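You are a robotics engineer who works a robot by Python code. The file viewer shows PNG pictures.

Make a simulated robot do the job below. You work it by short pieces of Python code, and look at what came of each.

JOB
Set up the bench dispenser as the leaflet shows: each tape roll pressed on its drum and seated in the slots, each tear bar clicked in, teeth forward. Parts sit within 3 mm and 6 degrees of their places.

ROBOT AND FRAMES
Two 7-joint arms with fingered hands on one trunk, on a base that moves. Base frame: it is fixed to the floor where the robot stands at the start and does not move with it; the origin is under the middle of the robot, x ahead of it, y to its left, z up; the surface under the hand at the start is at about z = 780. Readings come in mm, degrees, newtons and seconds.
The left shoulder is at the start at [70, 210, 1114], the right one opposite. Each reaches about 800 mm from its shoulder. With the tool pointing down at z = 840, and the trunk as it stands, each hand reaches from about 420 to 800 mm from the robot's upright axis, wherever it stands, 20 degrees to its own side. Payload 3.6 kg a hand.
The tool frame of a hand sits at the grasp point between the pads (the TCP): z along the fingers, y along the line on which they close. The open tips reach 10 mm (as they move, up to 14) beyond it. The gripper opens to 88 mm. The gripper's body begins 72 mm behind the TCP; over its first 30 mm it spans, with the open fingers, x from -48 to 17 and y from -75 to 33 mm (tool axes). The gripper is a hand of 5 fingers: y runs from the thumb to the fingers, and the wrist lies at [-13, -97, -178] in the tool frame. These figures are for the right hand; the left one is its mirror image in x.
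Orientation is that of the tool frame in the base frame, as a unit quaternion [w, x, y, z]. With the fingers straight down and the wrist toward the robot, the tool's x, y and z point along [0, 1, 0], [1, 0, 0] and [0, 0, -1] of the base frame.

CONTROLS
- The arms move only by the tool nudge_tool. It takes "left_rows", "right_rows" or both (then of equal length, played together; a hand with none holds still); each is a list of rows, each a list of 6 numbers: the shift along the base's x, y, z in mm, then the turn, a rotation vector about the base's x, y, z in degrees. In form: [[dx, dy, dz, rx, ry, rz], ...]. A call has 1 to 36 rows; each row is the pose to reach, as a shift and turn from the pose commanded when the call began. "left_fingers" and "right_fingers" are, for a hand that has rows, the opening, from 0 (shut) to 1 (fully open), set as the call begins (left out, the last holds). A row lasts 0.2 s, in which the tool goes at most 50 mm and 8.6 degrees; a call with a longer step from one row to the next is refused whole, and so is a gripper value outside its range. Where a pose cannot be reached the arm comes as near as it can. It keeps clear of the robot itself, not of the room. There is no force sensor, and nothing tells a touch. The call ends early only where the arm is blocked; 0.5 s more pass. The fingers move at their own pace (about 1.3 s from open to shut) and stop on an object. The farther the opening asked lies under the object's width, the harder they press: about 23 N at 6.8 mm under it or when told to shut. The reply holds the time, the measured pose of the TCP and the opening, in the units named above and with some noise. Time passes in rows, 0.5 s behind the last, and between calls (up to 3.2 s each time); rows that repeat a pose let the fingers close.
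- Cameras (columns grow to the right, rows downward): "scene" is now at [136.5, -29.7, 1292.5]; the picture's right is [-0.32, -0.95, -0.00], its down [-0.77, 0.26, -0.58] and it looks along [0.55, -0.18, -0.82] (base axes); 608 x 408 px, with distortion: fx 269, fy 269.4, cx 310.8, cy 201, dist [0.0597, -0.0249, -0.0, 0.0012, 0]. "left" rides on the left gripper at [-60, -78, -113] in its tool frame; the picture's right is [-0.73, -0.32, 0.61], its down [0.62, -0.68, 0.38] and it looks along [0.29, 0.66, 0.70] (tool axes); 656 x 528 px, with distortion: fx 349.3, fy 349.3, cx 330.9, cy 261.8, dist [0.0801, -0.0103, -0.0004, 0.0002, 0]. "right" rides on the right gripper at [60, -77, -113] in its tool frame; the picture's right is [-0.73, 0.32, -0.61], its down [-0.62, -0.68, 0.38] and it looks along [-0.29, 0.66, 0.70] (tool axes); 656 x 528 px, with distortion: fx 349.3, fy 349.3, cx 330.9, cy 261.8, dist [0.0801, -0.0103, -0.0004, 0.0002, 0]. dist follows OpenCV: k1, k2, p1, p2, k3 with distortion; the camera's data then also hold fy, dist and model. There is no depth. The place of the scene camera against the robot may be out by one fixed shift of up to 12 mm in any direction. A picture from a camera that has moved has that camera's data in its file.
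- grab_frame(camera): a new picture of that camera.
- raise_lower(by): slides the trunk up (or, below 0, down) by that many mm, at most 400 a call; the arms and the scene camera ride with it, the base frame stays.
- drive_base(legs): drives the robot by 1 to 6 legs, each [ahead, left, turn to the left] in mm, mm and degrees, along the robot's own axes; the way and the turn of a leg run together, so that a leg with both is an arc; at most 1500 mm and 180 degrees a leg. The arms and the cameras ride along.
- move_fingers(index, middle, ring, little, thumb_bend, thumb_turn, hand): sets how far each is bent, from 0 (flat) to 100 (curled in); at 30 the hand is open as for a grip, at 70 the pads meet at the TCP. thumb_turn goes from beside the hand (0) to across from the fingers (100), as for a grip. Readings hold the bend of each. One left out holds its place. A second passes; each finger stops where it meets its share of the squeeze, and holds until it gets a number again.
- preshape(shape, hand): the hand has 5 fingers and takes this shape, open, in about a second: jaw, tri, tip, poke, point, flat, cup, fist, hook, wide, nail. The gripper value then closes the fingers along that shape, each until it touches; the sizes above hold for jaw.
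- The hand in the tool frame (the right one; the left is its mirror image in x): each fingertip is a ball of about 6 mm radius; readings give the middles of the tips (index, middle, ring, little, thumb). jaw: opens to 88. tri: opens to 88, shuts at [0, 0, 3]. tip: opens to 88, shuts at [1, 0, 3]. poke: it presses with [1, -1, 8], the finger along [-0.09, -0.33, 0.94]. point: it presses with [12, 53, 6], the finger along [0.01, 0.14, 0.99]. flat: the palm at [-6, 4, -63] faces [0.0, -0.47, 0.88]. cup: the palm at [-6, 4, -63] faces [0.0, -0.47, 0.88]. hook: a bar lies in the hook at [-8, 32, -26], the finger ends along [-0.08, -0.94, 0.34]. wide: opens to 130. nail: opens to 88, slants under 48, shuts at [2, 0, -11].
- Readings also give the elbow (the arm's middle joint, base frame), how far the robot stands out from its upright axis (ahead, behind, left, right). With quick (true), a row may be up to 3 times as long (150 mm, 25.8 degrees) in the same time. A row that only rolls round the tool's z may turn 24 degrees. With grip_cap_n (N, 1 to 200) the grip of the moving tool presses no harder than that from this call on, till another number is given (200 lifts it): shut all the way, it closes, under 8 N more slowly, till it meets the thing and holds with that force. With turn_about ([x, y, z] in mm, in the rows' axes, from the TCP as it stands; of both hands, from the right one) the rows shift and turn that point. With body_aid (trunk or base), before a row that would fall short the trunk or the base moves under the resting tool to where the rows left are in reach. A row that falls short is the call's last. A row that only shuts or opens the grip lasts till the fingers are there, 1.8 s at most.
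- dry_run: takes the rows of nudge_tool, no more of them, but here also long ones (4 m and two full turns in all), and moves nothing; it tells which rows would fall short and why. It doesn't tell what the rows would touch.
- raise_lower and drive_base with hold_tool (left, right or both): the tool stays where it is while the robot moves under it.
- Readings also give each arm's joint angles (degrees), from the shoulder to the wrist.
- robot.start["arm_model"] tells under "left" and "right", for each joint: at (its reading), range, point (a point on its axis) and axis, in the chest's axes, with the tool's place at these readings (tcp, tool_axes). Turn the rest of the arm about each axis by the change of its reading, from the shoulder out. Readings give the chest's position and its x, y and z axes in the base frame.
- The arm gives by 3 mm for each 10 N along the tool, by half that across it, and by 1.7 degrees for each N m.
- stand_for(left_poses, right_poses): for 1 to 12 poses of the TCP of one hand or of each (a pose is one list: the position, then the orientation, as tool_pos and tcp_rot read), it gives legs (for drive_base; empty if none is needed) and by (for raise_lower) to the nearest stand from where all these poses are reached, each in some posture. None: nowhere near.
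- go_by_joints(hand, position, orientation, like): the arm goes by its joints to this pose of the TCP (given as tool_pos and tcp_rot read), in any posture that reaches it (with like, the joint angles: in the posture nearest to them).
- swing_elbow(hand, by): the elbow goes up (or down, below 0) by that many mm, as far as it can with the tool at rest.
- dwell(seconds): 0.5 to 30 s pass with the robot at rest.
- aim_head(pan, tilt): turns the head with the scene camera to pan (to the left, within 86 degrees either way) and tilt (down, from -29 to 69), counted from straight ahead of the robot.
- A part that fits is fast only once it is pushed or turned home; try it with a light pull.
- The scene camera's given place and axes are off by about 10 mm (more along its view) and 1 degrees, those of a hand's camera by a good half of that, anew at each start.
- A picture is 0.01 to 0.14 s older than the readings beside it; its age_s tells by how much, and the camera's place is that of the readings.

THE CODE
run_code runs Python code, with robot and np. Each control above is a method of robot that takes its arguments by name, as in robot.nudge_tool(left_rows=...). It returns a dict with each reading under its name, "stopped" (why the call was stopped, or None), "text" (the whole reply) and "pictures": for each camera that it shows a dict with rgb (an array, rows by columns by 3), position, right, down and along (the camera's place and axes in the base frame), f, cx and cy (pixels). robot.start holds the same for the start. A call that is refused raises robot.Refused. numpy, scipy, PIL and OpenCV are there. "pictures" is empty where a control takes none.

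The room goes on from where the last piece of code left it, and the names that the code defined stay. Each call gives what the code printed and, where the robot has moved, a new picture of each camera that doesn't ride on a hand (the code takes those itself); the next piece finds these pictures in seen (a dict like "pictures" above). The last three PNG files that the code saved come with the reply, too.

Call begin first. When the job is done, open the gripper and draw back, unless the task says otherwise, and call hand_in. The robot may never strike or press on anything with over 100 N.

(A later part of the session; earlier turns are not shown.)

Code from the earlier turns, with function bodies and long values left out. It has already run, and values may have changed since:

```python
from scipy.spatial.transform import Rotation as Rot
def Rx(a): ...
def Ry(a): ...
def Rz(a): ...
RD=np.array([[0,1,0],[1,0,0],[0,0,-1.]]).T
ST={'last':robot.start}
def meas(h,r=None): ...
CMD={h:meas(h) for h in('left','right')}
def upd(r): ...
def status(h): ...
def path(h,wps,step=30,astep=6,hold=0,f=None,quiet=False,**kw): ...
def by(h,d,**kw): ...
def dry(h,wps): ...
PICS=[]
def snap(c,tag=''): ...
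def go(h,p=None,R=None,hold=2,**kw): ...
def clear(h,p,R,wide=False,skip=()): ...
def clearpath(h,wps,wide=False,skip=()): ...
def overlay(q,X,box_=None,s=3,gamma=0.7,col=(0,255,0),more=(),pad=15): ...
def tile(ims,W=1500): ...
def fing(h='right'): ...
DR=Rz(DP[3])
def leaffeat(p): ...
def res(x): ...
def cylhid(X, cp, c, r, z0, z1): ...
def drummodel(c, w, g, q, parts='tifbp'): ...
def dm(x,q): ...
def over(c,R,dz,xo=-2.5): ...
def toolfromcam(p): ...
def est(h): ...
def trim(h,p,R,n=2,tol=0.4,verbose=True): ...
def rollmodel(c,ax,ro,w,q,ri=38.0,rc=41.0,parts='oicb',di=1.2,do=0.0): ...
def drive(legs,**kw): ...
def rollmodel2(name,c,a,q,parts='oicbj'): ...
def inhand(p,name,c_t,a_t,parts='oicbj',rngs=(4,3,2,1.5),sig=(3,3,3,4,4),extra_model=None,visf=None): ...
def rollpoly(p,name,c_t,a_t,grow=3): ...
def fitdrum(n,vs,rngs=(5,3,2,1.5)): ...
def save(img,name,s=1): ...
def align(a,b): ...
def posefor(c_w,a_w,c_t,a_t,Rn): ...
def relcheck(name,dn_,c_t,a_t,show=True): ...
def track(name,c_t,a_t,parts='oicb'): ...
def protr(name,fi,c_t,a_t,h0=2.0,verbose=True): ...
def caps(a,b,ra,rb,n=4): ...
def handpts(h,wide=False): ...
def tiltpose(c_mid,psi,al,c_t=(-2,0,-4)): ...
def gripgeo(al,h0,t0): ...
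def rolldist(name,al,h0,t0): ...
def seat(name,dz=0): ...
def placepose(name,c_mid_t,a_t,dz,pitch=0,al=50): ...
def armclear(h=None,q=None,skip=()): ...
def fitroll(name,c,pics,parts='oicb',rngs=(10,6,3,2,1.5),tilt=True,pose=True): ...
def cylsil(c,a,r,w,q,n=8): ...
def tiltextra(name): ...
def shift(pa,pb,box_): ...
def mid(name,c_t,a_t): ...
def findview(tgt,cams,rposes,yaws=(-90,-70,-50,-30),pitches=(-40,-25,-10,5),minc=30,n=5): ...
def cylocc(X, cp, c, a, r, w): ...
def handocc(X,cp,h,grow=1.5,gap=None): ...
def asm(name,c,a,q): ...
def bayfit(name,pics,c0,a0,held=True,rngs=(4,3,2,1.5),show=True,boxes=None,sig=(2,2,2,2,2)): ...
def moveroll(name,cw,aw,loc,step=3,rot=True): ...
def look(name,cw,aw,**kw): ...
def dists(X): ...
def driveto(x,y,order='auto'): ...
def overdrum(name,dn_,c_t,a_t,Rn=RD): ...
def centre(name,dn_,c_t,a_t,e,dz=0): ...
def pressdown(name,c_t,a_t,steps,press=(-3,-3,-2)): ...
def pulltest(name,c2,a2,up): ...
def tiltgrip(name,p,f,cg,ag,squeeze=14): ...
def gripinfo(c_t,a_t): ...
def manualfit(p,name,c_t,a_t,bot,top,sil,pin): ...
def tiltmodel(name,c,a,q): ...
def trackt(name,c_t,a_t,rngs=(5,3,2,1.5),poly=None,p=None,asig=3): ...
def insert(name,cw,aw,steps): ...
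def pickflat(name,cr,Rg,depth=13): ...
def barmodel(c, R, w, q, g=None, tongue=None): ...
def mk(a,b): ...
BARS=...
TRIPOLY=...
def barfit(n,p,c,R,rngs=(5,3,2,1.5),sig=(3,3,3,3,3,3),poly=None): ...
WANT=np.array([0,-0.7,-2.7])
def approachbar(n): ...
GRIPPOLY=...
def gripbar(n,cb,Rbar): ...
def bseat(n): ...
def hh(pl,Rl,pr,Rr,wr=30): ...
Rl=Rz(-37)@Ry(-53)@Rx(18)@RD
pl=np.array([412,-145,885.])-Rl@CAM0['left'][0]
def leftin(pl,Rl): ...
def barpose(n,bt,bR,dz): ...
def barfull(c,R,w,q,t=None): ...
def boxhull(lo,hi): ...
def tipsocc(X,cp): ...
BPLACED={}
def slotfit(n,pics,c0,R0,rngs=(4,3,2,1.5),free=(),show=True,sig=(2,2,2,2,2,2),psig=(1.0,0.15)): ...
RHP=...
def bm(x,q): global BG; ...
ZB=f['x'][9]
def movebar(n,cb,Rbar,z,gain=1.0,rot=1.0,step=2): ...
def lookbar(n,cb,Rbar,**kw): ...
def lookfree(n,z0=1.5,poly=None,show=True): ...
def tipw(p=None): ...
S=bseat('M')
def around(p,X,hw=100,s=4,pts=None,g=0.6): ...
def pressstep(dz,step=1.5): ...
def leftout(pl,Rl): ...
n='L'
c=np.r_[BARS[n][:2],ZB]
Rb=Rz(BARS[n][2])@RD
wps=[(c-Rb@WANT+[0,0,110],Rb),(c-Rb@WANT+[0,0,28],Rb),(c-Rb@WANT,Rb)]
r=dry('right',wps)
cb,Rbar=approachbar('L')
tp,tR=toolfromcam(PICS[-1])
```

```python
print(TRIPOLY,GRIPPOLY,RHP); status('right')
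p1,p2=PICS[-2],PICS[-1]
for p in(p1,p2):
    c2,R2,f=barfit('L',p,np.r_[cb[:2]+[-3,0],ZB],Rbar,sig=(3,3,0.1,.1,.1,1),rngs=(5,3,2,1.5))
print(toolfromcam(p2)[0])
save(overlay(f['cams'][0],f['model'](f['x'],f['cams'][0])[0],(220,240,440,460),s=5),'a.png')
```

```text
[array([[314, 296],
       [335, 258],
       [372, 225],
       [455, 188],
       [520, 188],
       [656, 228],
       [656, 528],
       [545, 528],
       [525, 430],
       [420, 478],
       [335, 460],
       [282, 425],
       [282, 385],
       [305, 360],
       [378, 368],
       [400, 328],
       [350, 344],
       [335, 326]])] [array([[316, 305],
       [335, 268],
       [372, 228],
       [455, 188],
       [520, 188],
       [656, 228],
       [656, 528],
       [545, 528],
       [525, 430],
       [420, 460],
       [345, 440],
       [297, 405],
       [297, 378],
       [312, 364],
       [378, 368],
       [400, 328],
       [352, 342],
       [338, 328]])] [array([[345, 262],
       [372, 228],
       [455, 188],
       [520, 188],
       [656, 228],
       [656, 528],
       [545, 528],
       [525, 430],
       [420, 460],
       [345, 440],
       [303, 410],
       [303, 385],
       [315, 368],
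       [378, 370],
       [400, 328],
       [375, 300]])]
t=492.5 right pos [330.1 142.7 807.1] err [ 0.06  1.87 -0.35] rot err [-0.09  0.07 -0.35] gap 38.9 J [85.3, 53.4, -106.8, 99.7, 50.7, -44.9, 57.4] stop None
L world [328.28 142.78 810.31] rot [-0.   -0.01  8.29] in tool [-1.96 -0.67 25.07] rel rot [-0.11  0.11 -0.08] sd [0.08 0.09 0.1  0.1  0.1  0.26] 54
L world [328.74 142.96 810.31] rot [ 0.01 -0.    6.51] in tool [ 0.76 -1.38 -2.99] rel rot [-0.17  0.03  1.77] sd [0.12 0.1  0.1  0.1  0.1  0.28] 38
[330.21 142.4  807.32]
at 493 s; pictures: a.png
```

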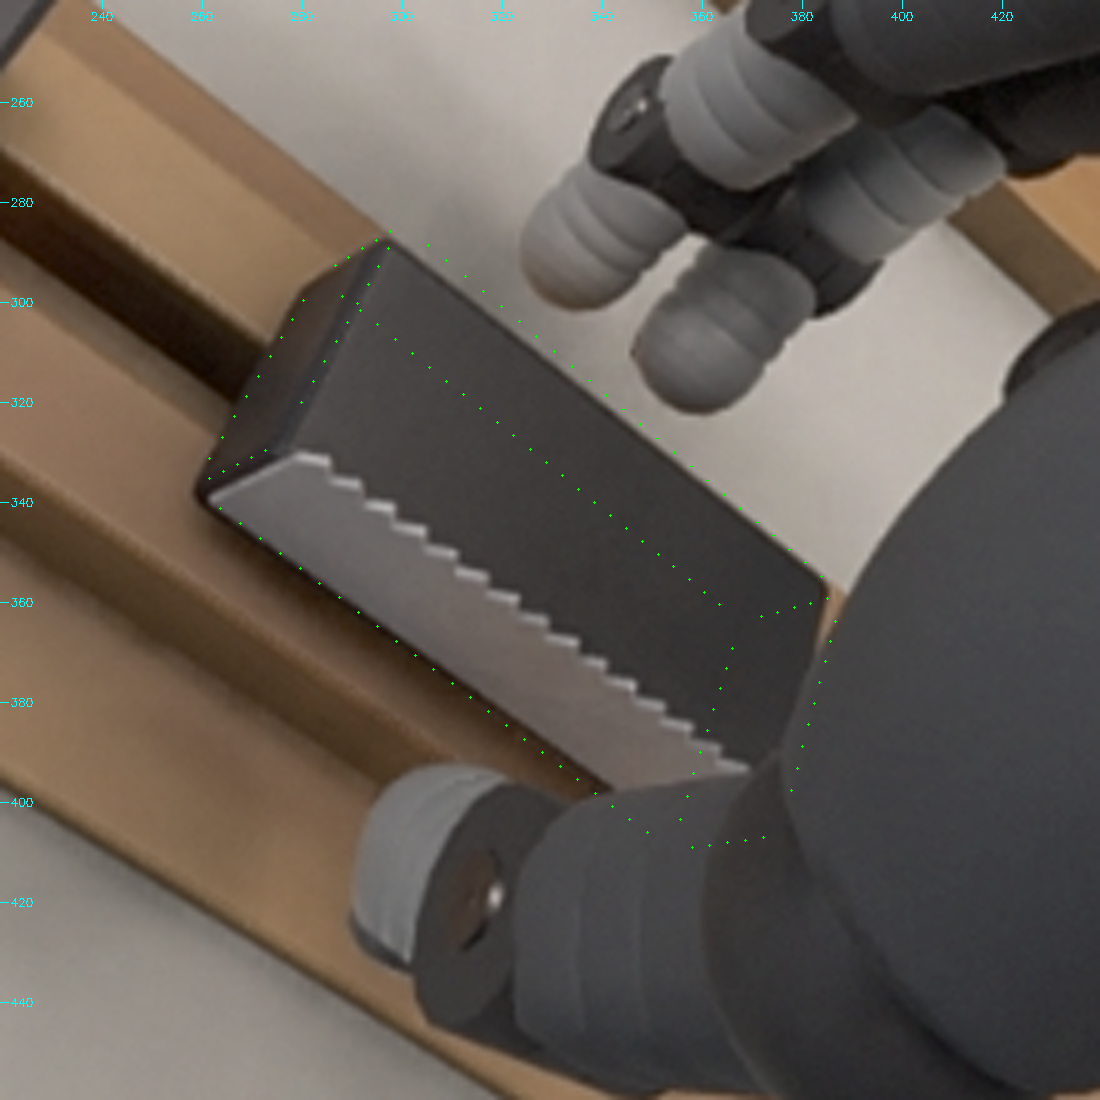

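```python
cb=np.array([328.6,142.9,810.3]); Rbar=Rz(8.3)
def gripbar2(n,cb,Rbar):
    go('right',f=0.0,hold=8,quiet=True,grip_cap_n=9); fing(); status('right')
    p=snap('right','bar held'); c2,R2,f=barfit(n,p,cb,Rbar,poly=GRIPPOLY,sig=(1.5,1.5,.5,1.5,1.5,1.5))
    tp,tR=toolfromcam(p); ct=tR.T@(c2-tp); Rt=tR.T@R2
    by('right',[0,0,16],step=3,quiet=True); by('right',[0,0,70],step=15,quiet=True); fing()
    p=snap('right','bar lifted'); tp,tR=toolfromcam(p); c2,R2,f2=barfit(n,p,tp+tR@ct,tR@Rt,poly=GRIPPOLY,sig=(1.5,1.5,.7,2,2,2))
    save(tile([overlay(q['cams'][0],q['model'](q['x'],q['cams'][0])[0][q['data'][0][0]],(220,240,440,460),s=3.5,gamma=0.6) for q in(f,f2)],1700),'a.png')
    return tR.T@(c2-tp),tR.T@R2
bt,bR=gripbar2('L',cb,Rbar); print(bt)
```

```text
tri gap 17.7 bend [63.0, 63.0, 100.0, 100.0, 60.0, 100.0] tips [[7.2, 14.2, 2.8], [-6.6, 14.2, 3.0], [-21.2, -5.5, -55.4], [-31.2, -5.2, -58.8], [0.4, -16.7, 2.3]]
t=495.5 right pos [330.  142.7 807.1] err [-0.04  1.87 -0.35] rot err [-0.09  0.07 -0.35] gap 17.7 J [85.3, 53.4, -106.7, 99.7, 50.7, -44.9, 57.4] stop None
L world [329.03 143.43 810.22] rot [2.62 0.61 8.51] in tool [ 1.18 -0.9  -2.92] rel rot [-2.81 -0.38 -0.24] sd [0.34 0.14 0.47 0.6  1.26 0.47] 42
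tri gap 15.8 bend [63.0, 63.0, 100.0, 100.0, 62.0, 100.0] tips [[7.2, 14.2, 2.8], [-8.0, 12.9, 2.9], [-21.5, -4.6, -54.4], [-31.2, -5.2, -58.8], [0.7, -16.6, 3.1]]
L world [327.6  142.27 898.93] rot [ 2.75 -0.61  9.19] in tool [ 1.35 -1.62 -3.51] rel rot [-2.86  0.91 -0.99] sd [0.35 0.13 0.45 0.66 1.6  0.4 ] 44
[ 1.35 -1.62 -3.51]
at 499 s; pictures: scene, a.png
```

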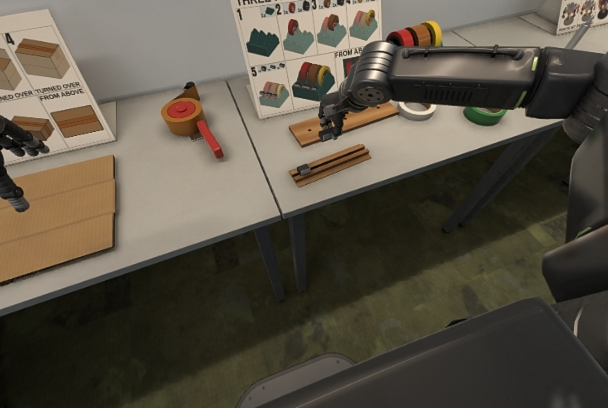

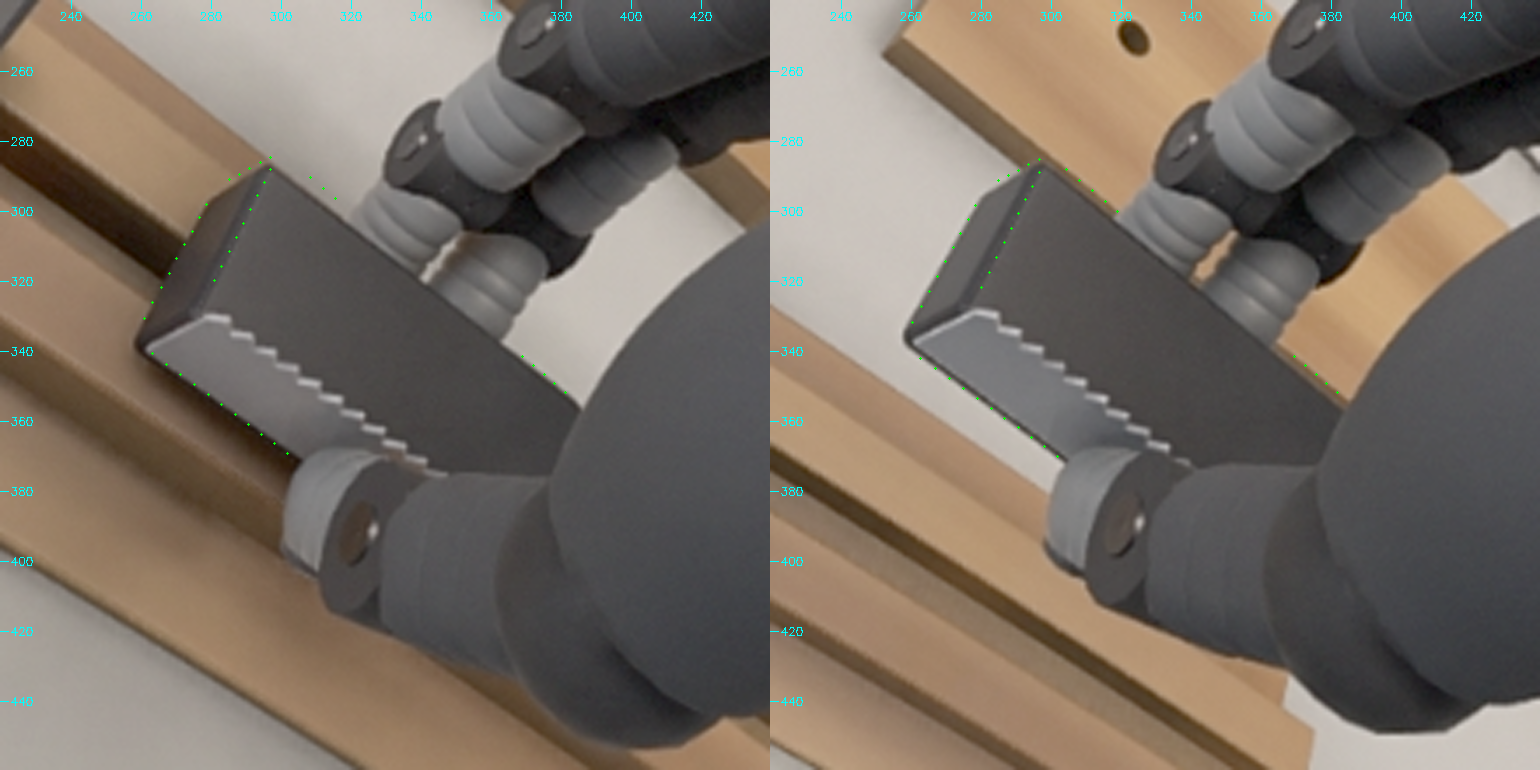

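```python
by('right',[0,0,35],step=15,quiet=True)
driveto(-90,-165); fing()
bRn=(Rz(8.3)@RD).T@Rz(8.3)
pr,Rr=barpose('L',bt,bRn,24); print(pr,bseat('L'),bseat('S'))
r=dry('right',[(pr+[0,0,40],Rr),(pr,Rr),(pr-[0,0,24],Rr)]); print(r['text'])
```

```text
base [-241.5  377.    -0.4] -> [ -97.3 -154.    -1. ] None
tri gap 16.2 bend [63.0, 63.0, 100.0, 100.0, 61.0, 100.0] tips [[7.2, 14.2, 2.8], [-7.7, 13.0, 3.0], [-21.5, -4.6, -54.4], [-31.2, -5.2, -58.8], [0.7, -16.6, 3.1]]
[ 583.88 -322.25  879.75] [ 582.1  -321.12  859.26] [ 589.31 -376.54  859.26]
every row is in reach
right fingertips at the last pose, as now bent (base frame): [[597.0, -315.0, 854.0], [598.0, -330.0, 854.0], [582.0, -345.0, 912.0], [582.0, -355.0, 916.0], [567.0, -326.0, 854.0]]
every row is in reach
right fingertips at the last pose, as now bent (base frame): [[597.0, -315.0, 854.0], [598.0, -330.0, 854.0], [582.0, -345.0, 912.0], [582.0, -355.0, 916.0], [567.0, -326.0, 854.0]]
at 505 s; pictures: scene
```

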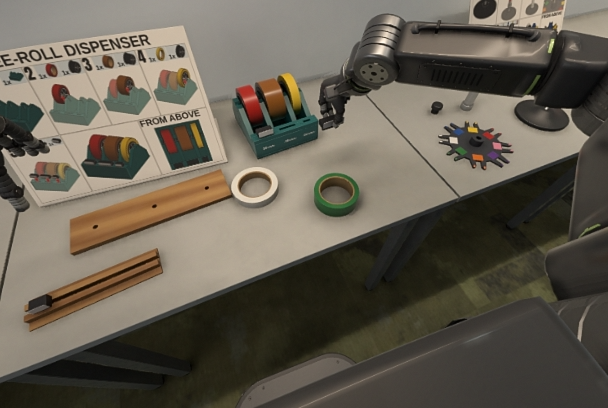

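```python
path('right',[(pr+[0,0,45],Rr),(pr+[0,0,10],Rr)],hold=2,step=20)
rposes=[(pr,Rr),(pr-[0,0,24],Rr),(pr+[0,0,40],Rr)]
cams=[(x,y,z) for x in(405,420,440) for y in(-190,-210,-235) for z in(875,890,905)]
out=findview(bseat('L')-[0,0,8],cams,rposes,yaws=(-37,-25,-12),pitches=(-53,-62),minc=25,n=12)
for dy in(-30,-45,-60): print(dy,clear('left',pl+[7,dy,0],Rl),hh(pl+[7,dy,0],Rl,pr,Rr))
```

```text
t=507.6 right pos [ 582.1 -322.3  890.5] err [-1.78 -0.05  0.75] rot err [ 0.1  -0.24  0.04] gap 16.6 J [90.2, 31.9, -99.3, 72.8, 68.4, -51.1, 42.8] stop None
182 34 (440, -210, 875) (-37, -53, 20) [ 590.75 -202.56  884.5 ] (577, 165) [  80.   14. -115.   76.  -31.  -53.  116.]
198 36 (420, -210, 875) (-37, -53, 20) [ 570.75 -202.56  884.5 ] (551, 185) [  81.   15. -116.   82.  -30.  -57.  115.]
200 36 (420, -210, 890) (-37, -53, 20) [ 570.75 -202.56  899.5 ] (579, 204) [  83.   16. -116.   84.  -28.  -57.  114.]
201 26 (405, -235, 890) (-12, -53, 0) [ 552.83 -203.93  882.76] (574, 220) [  82.   12. -119.   86.  -19.  -70.  123.]
210 43 (420, -190, 875) (-37, -53, 20) [ 570.75 -182.56  884.5 ] (576, 155) [  80.   19. -115.   84.  -32.  -56.  115.]
210 26 (420, -190, 875) (-25, -53, 0) [ 571.03 -192.98  867.76] (550, 194) [  74.   21. -107.   81.  -38.  -47.  125.]
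210 35 (405, -210, 875) (-37, -53, 20) [ 555.75 -202.56  884.5 ] (535, 197) [  81.   16. -117.   86.  -29.  -60.  115.]
212 39 (420, -190, 890) (-25, -53, 0) [ 571.03 -192.98  882.76] (571, 217) [  75.   21. -107.   83.  -36.  -47.  123.]
222 38 (405, -190, 875) (-37, -53, 20) [ 555.75 -182.56  884.5 ] (558, 169) [  81.   20. -117.   88.  -31.  -59.  115.]
222 37 (405, -190, 875) (-25, -62, 0) [ 555.51 -192.74  889.46] (579, 252) [  73.   21. -109.   84.  -48.  -56.  130.]
224 33 (405, -190, 890) (-25, -53, 0) [ 556.03 -192.98  882.76] (551, 225) [  76.   22. -109.   87.  -35.  -50.  122.]
227 42 (405, -190, 905) (-25, -53, 0) [ 556.03 -192.98  897.76] (570, 246) [  78.   23. -109.   89.  -32.  -50.  121.]
-30 [('leaf', (42.6, 14)), ('white', (54.2, 29))] 81.55250729487697
-45 [('leaf', (48.7, 28)), ('white', (50.4, 29))] 69.40995647270148
-60 [('disp', (37.3, 28)), ('white', (48.0, 28))] 58.141751269179565
at 508 s; pictures: scene
```

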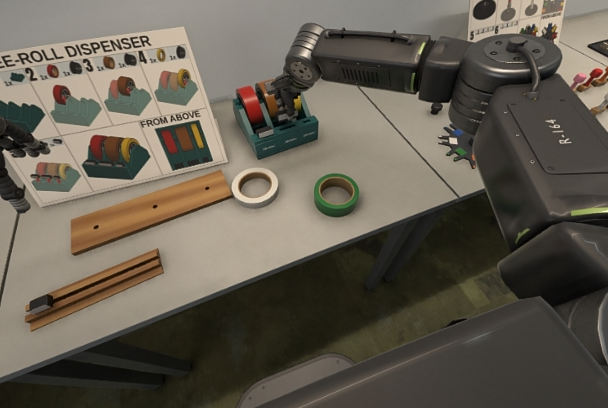

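```python
plM=pl.copy(); plL=plM+[7,-60,0]
leftin(plL,Rl)
go('right',pr,Rr,step=5,quiet=True)
tp,tR=meas('right'); cb=tp+tR@bt; Rbar=tR@bRn
x,cb,Rbar=lookbar('L',cb,Rbar); fing()
```

```text
('disp', (37.3, 28), 25) 64.28170985497852
every row is in reach
left fingertips at the last pose, as now bent (base frame): [[592.0, -223.0, 930.0], [599.0, -211.0, 933.0], [602.0, -198.0, 937.0], [593.0, -182.0, 947.0], [546.0, -183.0, 852.0]]
('disp', 103)
t=511.3 left pos [ 570.  -202.2  893.9] err [-0.01 -0.58  1.4 ] rot err [-0.   -0.    0.01] gap 88.0 J [84.3, 18.8, -114.2, 87.8, -27.2, -55.2, 113.0] stop None
('white', 72)
L rel to seat (back,left,up | roll,pitch,yaw) [-1.91 -1.71 23.29  0.55 -0.91 -0.22] sd [0.15 0.14 0.09 0.19 0.32 0.15] [212, 173]
tri gap 17.1 bend [63.0, 63.0, 100.0, 100.0, 61.0, 100.0] tips [[7.2, 14.2, 2.8], [-7.8, 14.3, 3.3], [-21.5, -4.6, -54.4], [-31.2, -5.2, -58.8], [-1.1, -16.4, 2.6]]
at 513 s; pictures: scene, a.png
```

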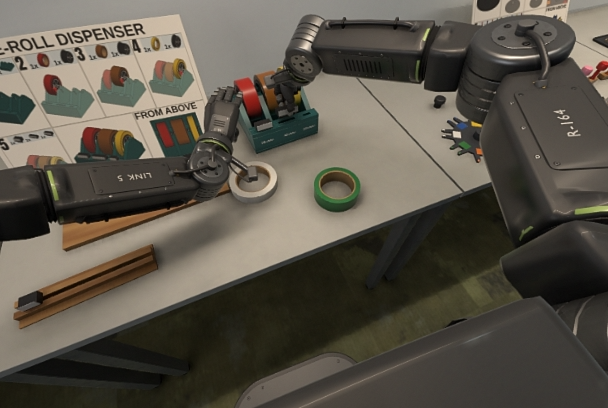

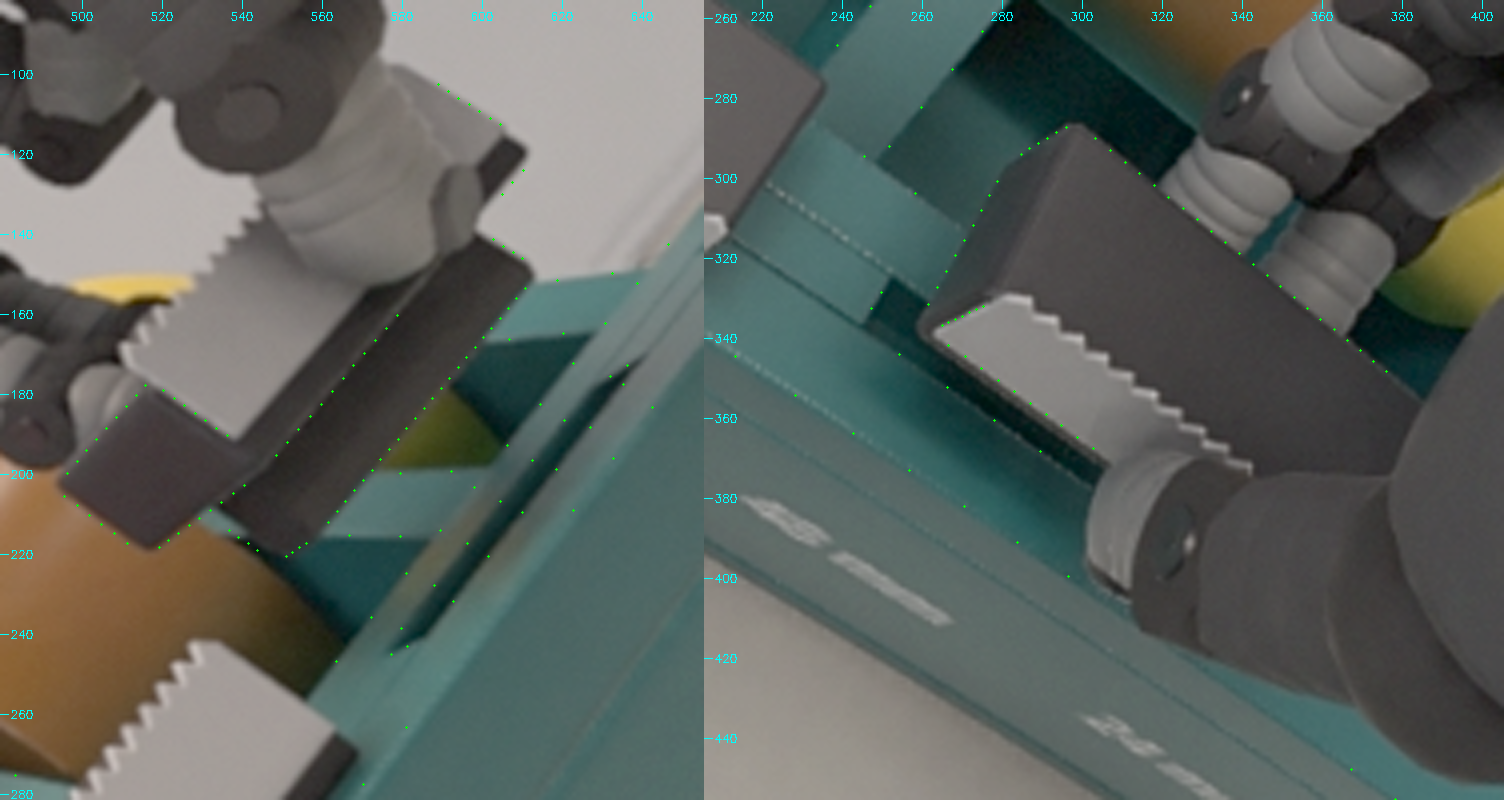

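```python
cb,Rbar=movebar('L',cb,Rbar,17,1.0,0.7); x,cb,Rbar=lookbar('L',cb,Rbar,show=False)
cb,Rbar=movebar('L',cb,Rbar,12,0.7,0.5); x,cb,Rbar=lookbar('L',cb,Rbar); fing()
```

```text
L rel to seat (back,left,up | roll,pitch,yaw) [ 0.56  0.09 16.23  0.42  0.19 -0.22] sd [0.15 0.13 0.09 0.19 0.37 0.16] [203, 160]
L rel to seat (back,left,up | roll,pitch,yaw) [ 0.8   0.06 12.26  0.15  0.82  1.66] sd [0.14 0.13 0.09 0.17 0.36 0.17] [197, 154]
tri gap 17.1 bend [63.0, 63.0, 100.0, 100.0, 61.0, 100.0] tips [[7.2, 14.2, 2.8], [-7.8, 14.2, 2.6], [-21.5, -4.6, -54.4], [-31.2, -5.2, -58.8], [-1.1, -16.4, 2.6]]
at 515 s; pictures: scene, a.png
```

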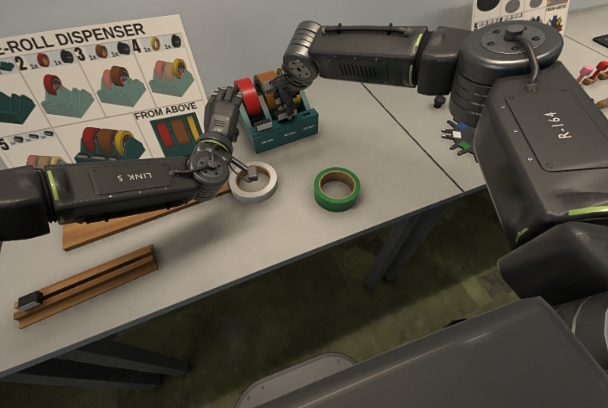

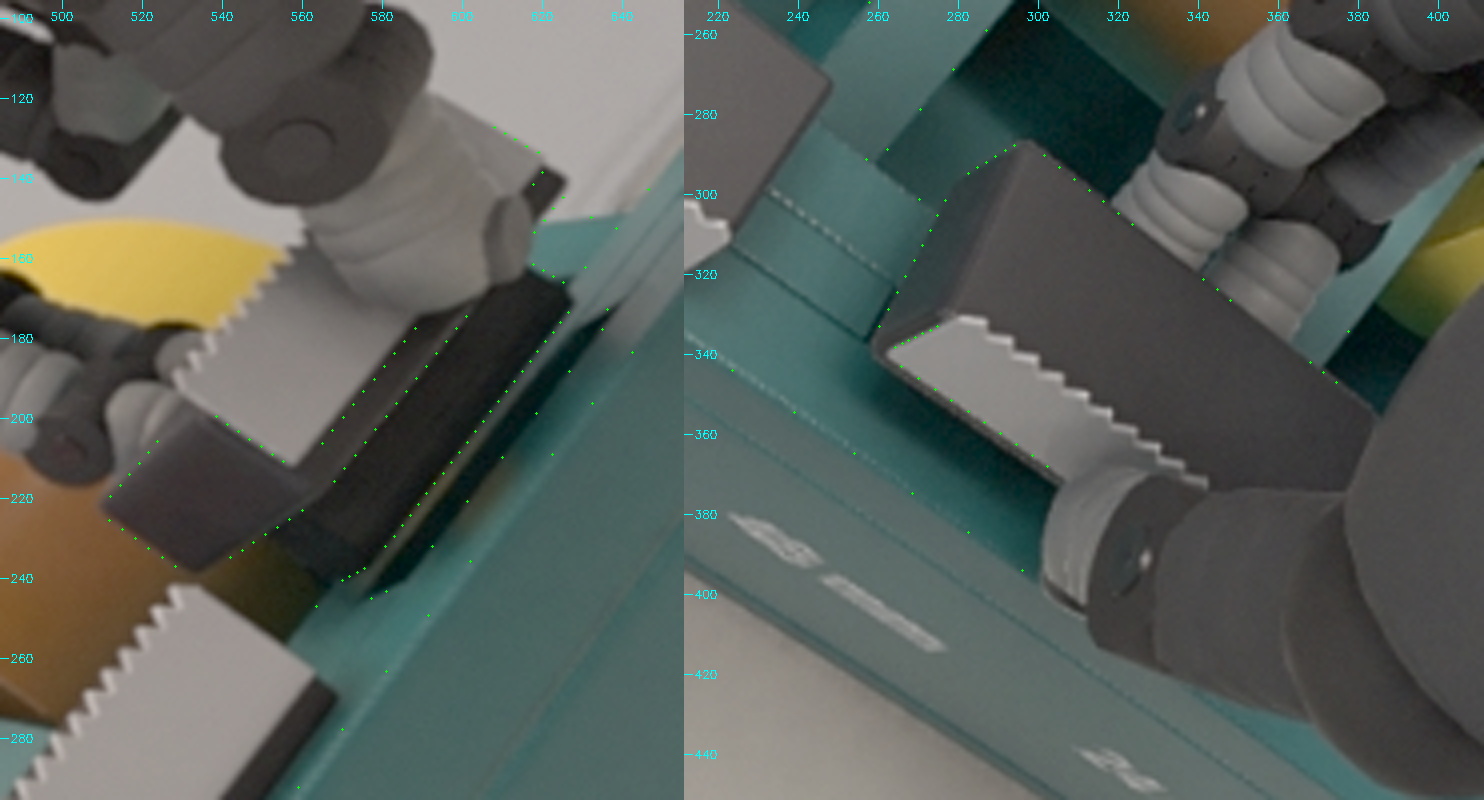

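```python
for it in range(4):
    cb,Rbar=movebar('L',cb,Rbar,11.2,0.8,0.6); x,cb,Rbar=lookbar('L',cb,Rbar,show=False)
    e=abs(x[0]+0.5-np.radians(x[4])*23)+abs(np.radians(x[5]))*22; print('err',e,x[1])
    if e<1.0 and abs(x[1])<0.9: break
cb,Rbar=movebar('L',cb,Rbar,7,0.5,0.3); x,cb,Rbar=lookbar('L',cb,Rbar); fing(); status('right')
```

```text
L rel to seat (back,left,up | roll,pitch,yaw) [-0.02  0.54 11.99 -0.55 -1.77  0.5 ] sd [0.15 0.14 0.13 0.21 0.45 0.18] [180, 156]
err 1.3802120031618295 0.5372756247039564
L rel to seat (back,left,up | roll,pitch,yaw) [-1.24  0.69 11.57 -3.32 -0.23 -1.66] sd [0.14 0.13 0.11 0.18 0.4  0.16] [189, 155]
err 1.282969379760972 0.687794872644784
L rel to seat (back,left,up | roll,pitch,yaw) [-1.91  0.66 11.74 -1.92 -1.06 -1.  ] sd [0.14 0.13 0.12 0.19 0.38 0.16] [178, 153]
err 1.3715354765238803 0.6574675060068136
L rel to seat (back,left,up | roll,pitch,yaw) [-0.28 -0.17 11.63  0.02 -0.87 -0.82] sd [0.15 0.13 0.12 0.22 0.32 0.18] [168, 166]
err 0.8839936386411749 -0.16586852299507066
L rel to seat (back,left,up | roll,pitch,yaw) [-1.26  0.6   8.08 -0.14 -3.32 -0.24] sd [0.16 0.13 0.15 0.23 0.35 0.2 ] [149, 157]
tri gap 16.6 bend [62.0, 63.0, 100.0, 100.0, 61.0, 100.0] tips [[6.8, 13.6, 3.8], [-6.7, 14.3, 3.3], [-21.5, -4.6, -54.4], [-31.2, -5.2, -58.8], [0.4, -17.5, 2.8]]
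t=519.5 right pos [ 583.7 -321.8  863.1] err [-0.87 -0.08  1.42] rot err [ 0.24 -0.15  0.02] gap 16.6 J [91.5, 31.1, -102.3, 69.6, 76.5, -48.5, 38.3] stop None
at 520 s; pictures: scene, a.png
```

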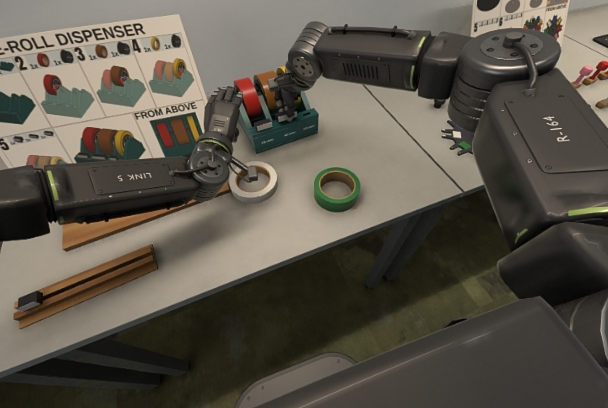

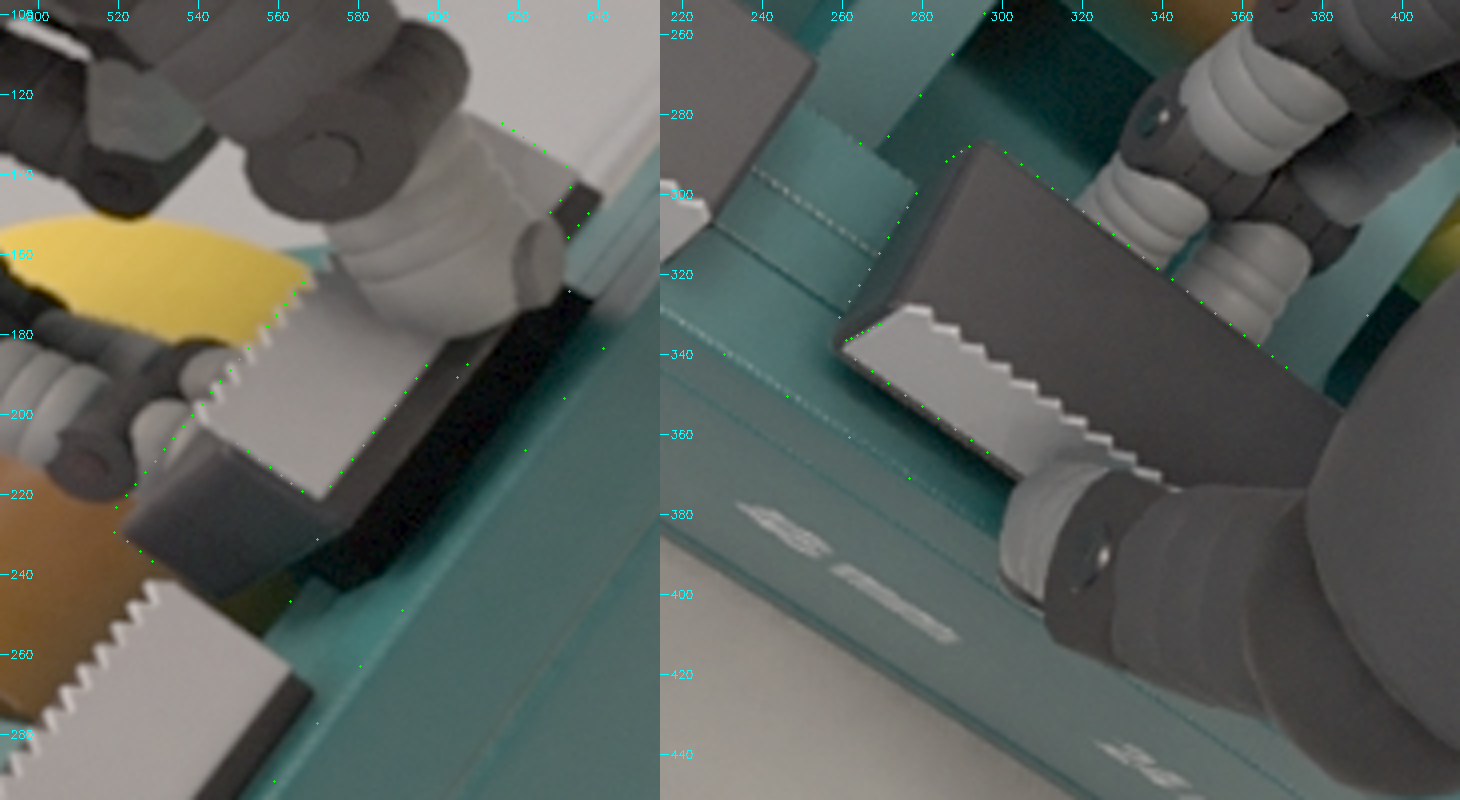

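```python
cb,Rbar=movebar('L',cb,Rbar,4.0,0.4,0.2); x,cb,Rbar=lookbar('L',cb,Rbar,show=False); status('right')
if x[2]<6:
    cb,Rbar=movebar('L',cb,Rbar,0.8,0.4,0.2); x,cb,Rbar=lookbar('L',cb,Rbar); status('right')
else: x,cb,Rbar=lookbar('L',cb,Rbar)
fing()
```

```text
L rel to seat (back,left,up | roll,pitch,yaw) [-0.61 -0.79  4.37  2.28  3.32 -0.12] sd [0.17 0.13 0.18 0.24 0.32 0.18] [123, 162]
t=520.6 right pos [ 585.1 -323.4  859.3] err [ 0.26 -1.47  1.75] rot err [ 0.16 -0.09 -0.01] gap 16.2 J [90.9, 30.5, -102.1, 68.4, 77.2, -48.7, 37.3] stop None
L rel to seat (back,left,up | roll,pitch,yaw) [-0.05  0.01  0.96 -0.1   7.67  0.65] sd [0.14 0.13 0.14 0.21 0.33 0.25] [123, 154]
t=521.5 right pos [ 583.7 -323.3  858.5] err [-1.22 -1.65  4.47] rot err [-0.13 -0.32 -0.03] gap 16.4 J [90.8, 30.6, -102.6, 69.2, 75.2, -48.0, 38.8] stop None
tri gap 16.4 bend [63.0, 63.0, 100.0, 100.0, 61.0, 100.0] tips [[6.8, 13.6, 3.8], [-7.5, 12.2, 3.5], [-21.5, -4.6, -54.4], [-31.2, -5.2, -58.8], [0.0, -17.3, 3.3]]
at 522 s; pictures: scene, a.png
```

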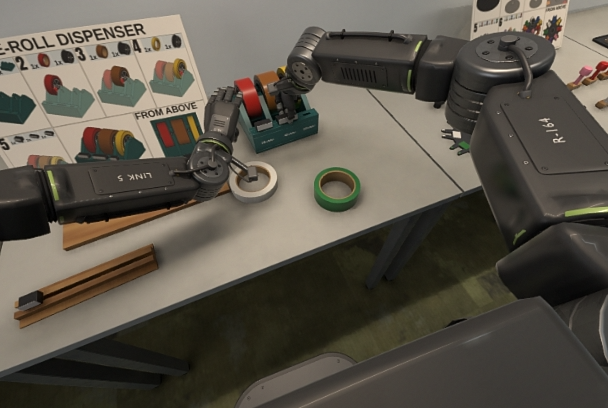

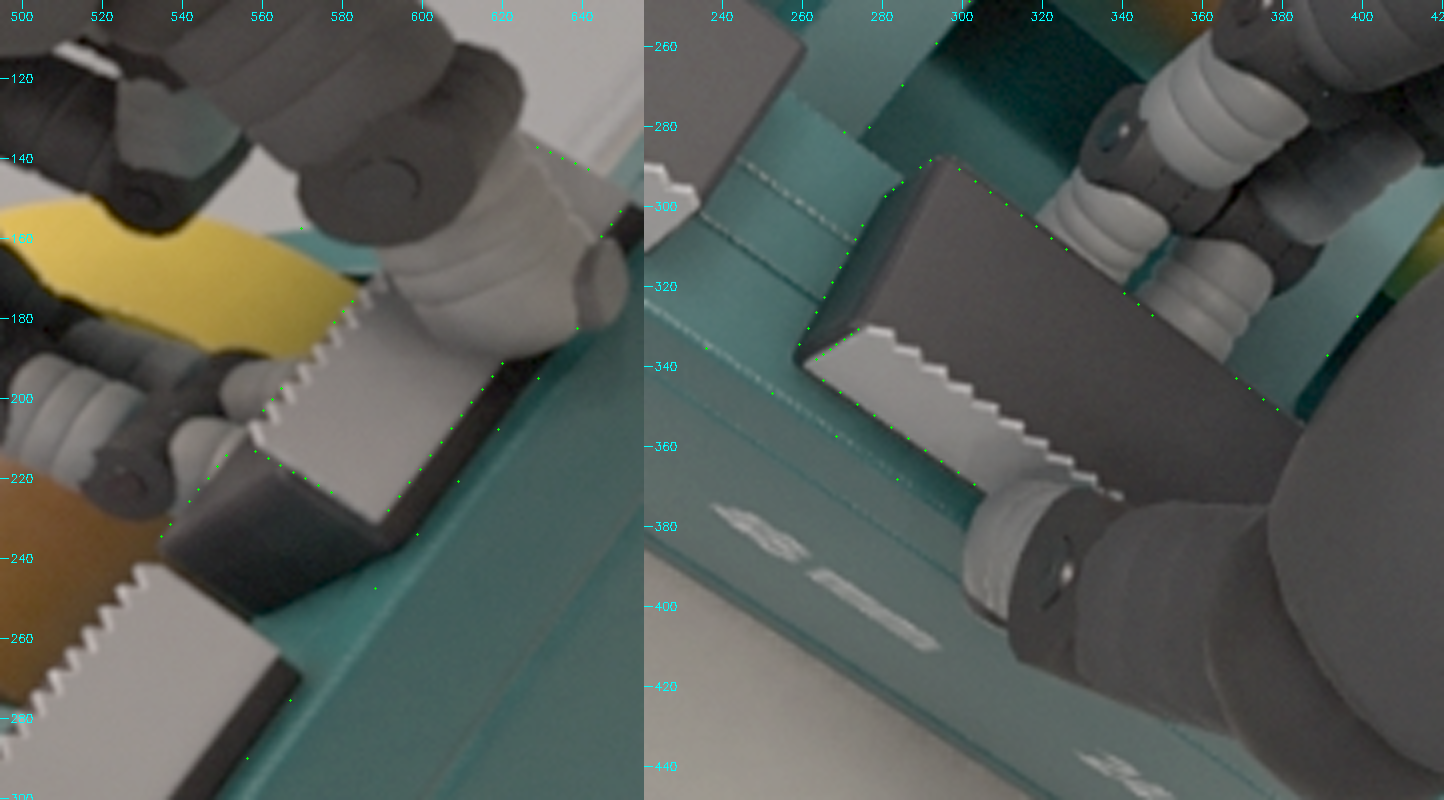

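```python
by('right',[0,0,2],step=1,hold=1,quiet=True)
go('right',f=0.42,hold=4,quiet=True); fing()
by('right',[0,0,40],step=6,quiet=True)
x,cb,Rbar=lookfree('L',z0=0.6)
```

```text
tri gap 34.9 bend [53.0, 53.0, 95.0, 96.0, 54.0, 100.0] tips [[6.9, 24.6, 4.1], [-8.1, 24.1, 3.6], [-20.8, -6.6, -47.1], [-30.5, -6.5, -51.7], [0.5, -25.2, 3.4]]
L rel to seat (back,left,up | roll,pitch,yaw) [-0.38 -0.49 -0.81 -0.17 -1.36  0.2 ] sd [0.11 0.15 0.12 0.18 0.25 0.19] [155, 168]
at 527 s; pictures: scene, a.png
```

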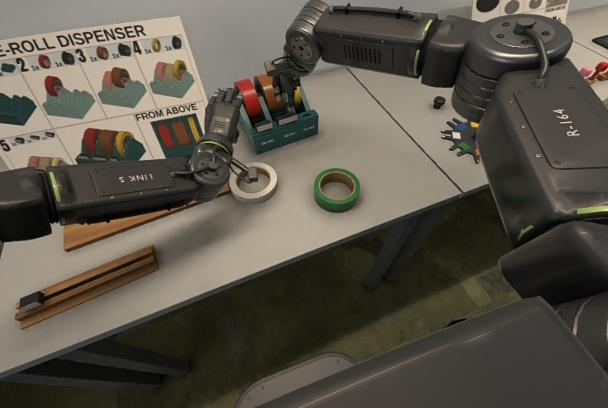

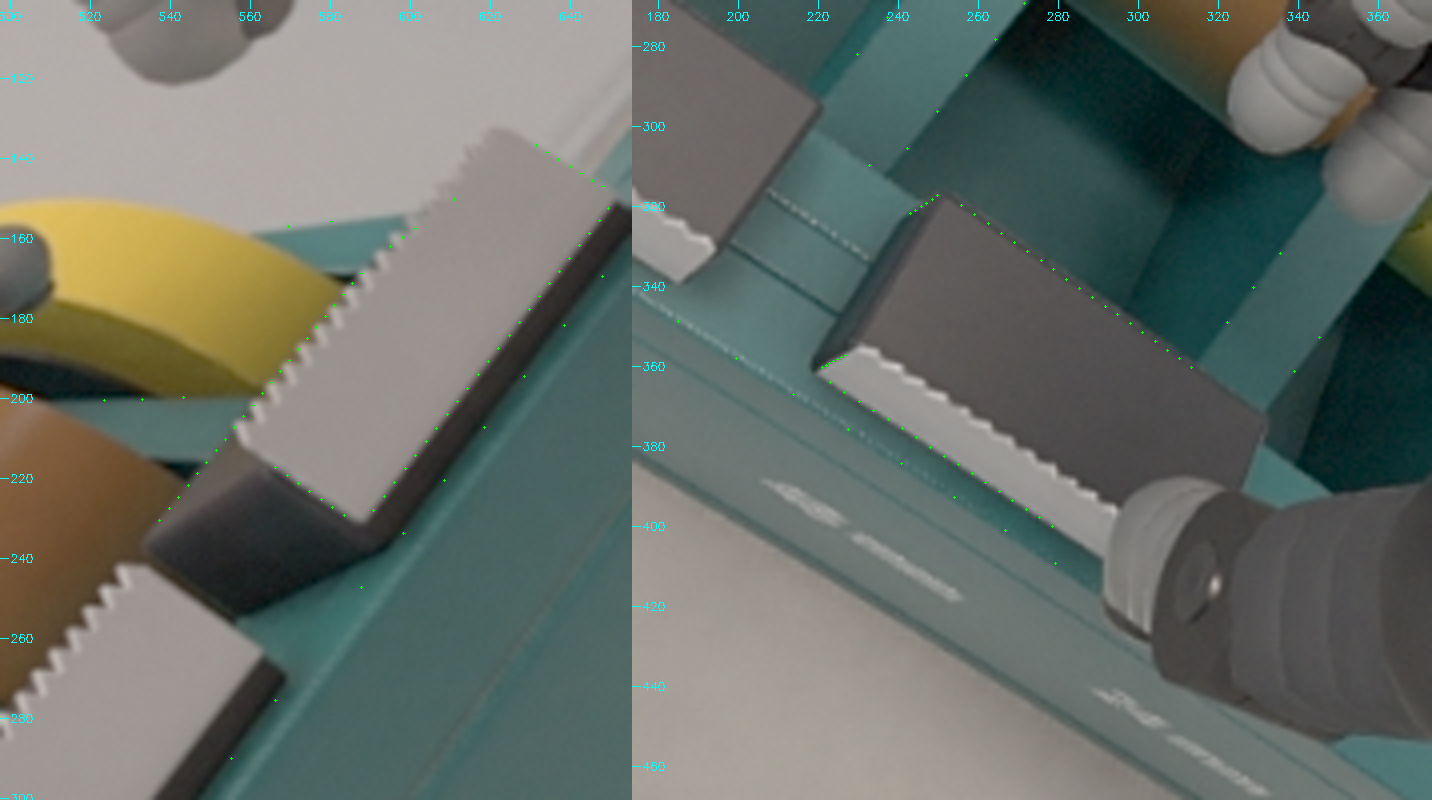

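```python
BPLACED['L']=(cb,Rbar)
def pokepress(n,over=(4,3,3,2,2)):
    global S
    S=bseat(n); Rq=DR@RD
    go('right',S+[0,0,60],Rq,step=12,quiet=True)
    upd(robot.preshape(shape='poke',hand='right')); go('right',f=0.0,hold=5,quiet=True,grip_cap_n=200); fing()
    by('right',S+DR@[1.5,0,18]-tipw(),step=10,quiet=True); print('tip',DR.T@(tipw()-S))
    by('right',S+DR@[1.5,0,10.5]-tipw(),step=3,quiet=True); t=DR.T@(tipw()-S); print('tip',t,'give',meas('right')[0]-CMD['right'][0])
    assert abs(t[0]-1.5)<3.5 and abs(t[1])<4
    for dz in over: pressstep(dz)
    pL=snap('left','poke'); pR=snap('right','poke')
    save(tile([around(q,S,hw=70,s=5) for q in(pL,pR)],1800),'b.png')
    by('right',[0,0,45],step=6,quiet=True); fing()
pokepress('L')
x,cb,Rbar=lookfree('L',z0=0.3)
```

```text
poke gap 0.0 bend [71.0, 93.0, 95.0, 96.0, 100.0, 100.0] tips [[2.3, 1.1, 3.3], [-8.5, -3.2, -38.9], [-20.8, -5.8, -46.9], [-31.4, -7.3, -52.0], [4.9, -2.3, -33.9]]
tip [-0.46 -0.49 18.56]
tip [ 3.4  -0.29  9.76] give [-0.27 -1.97  1.65]
cmd z 866.6 meas z 869.2 give [-0.19 -0.14  2.55] tip [2.93 0.78 7.55] [1.6, 0.3, 2.4] 71.0
cmd z 863.6 meas z 869.1 give [-0.68 -0.08  5.45] tip [3.23 1.55 7.06] [2.3, 1.1, 2.8] 71.0
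cmd z 860.6 meas z 868.9 give [-0.   -0.27  8.25] tip [3.12 0.56 6.95] [1.5, 0.3, 2.7] 71.0
cmd z 858.6 meas z 867.9 give [ 0.47 -2.04  9.25] tip [ 3.09 -1.02  6.75] [1.7, -0.2, 1.9] 71.0
cmd z 856.6 meas z 868.0 give [ 0.1  -1.79 11.35] tip [ 2.73 -0.77  6.85] [1.7, -0.2, 1.9] 71.0
poke gap 0.0 bend [71.0, 93.0, 95.0, 96.0, 100.0, 100.0] tips [[2.4, 0.6, 3.0], [-8.5, -3.2, -38.9], [-20.8, -5.8, -46.9], [-31.4, -7.3, -52.0], [4.6, -2.0, -34.2]]
L rel to seat (back,left,up | roll,pitch,yaw) [-0.54 -0.08  0.41  0.02 -0.7   0.32] sd [0.12 0.16 0.1  0.17 0.24 0.18] [159, 160]
at 541 s; pictures: scene, b.png, a.png
```

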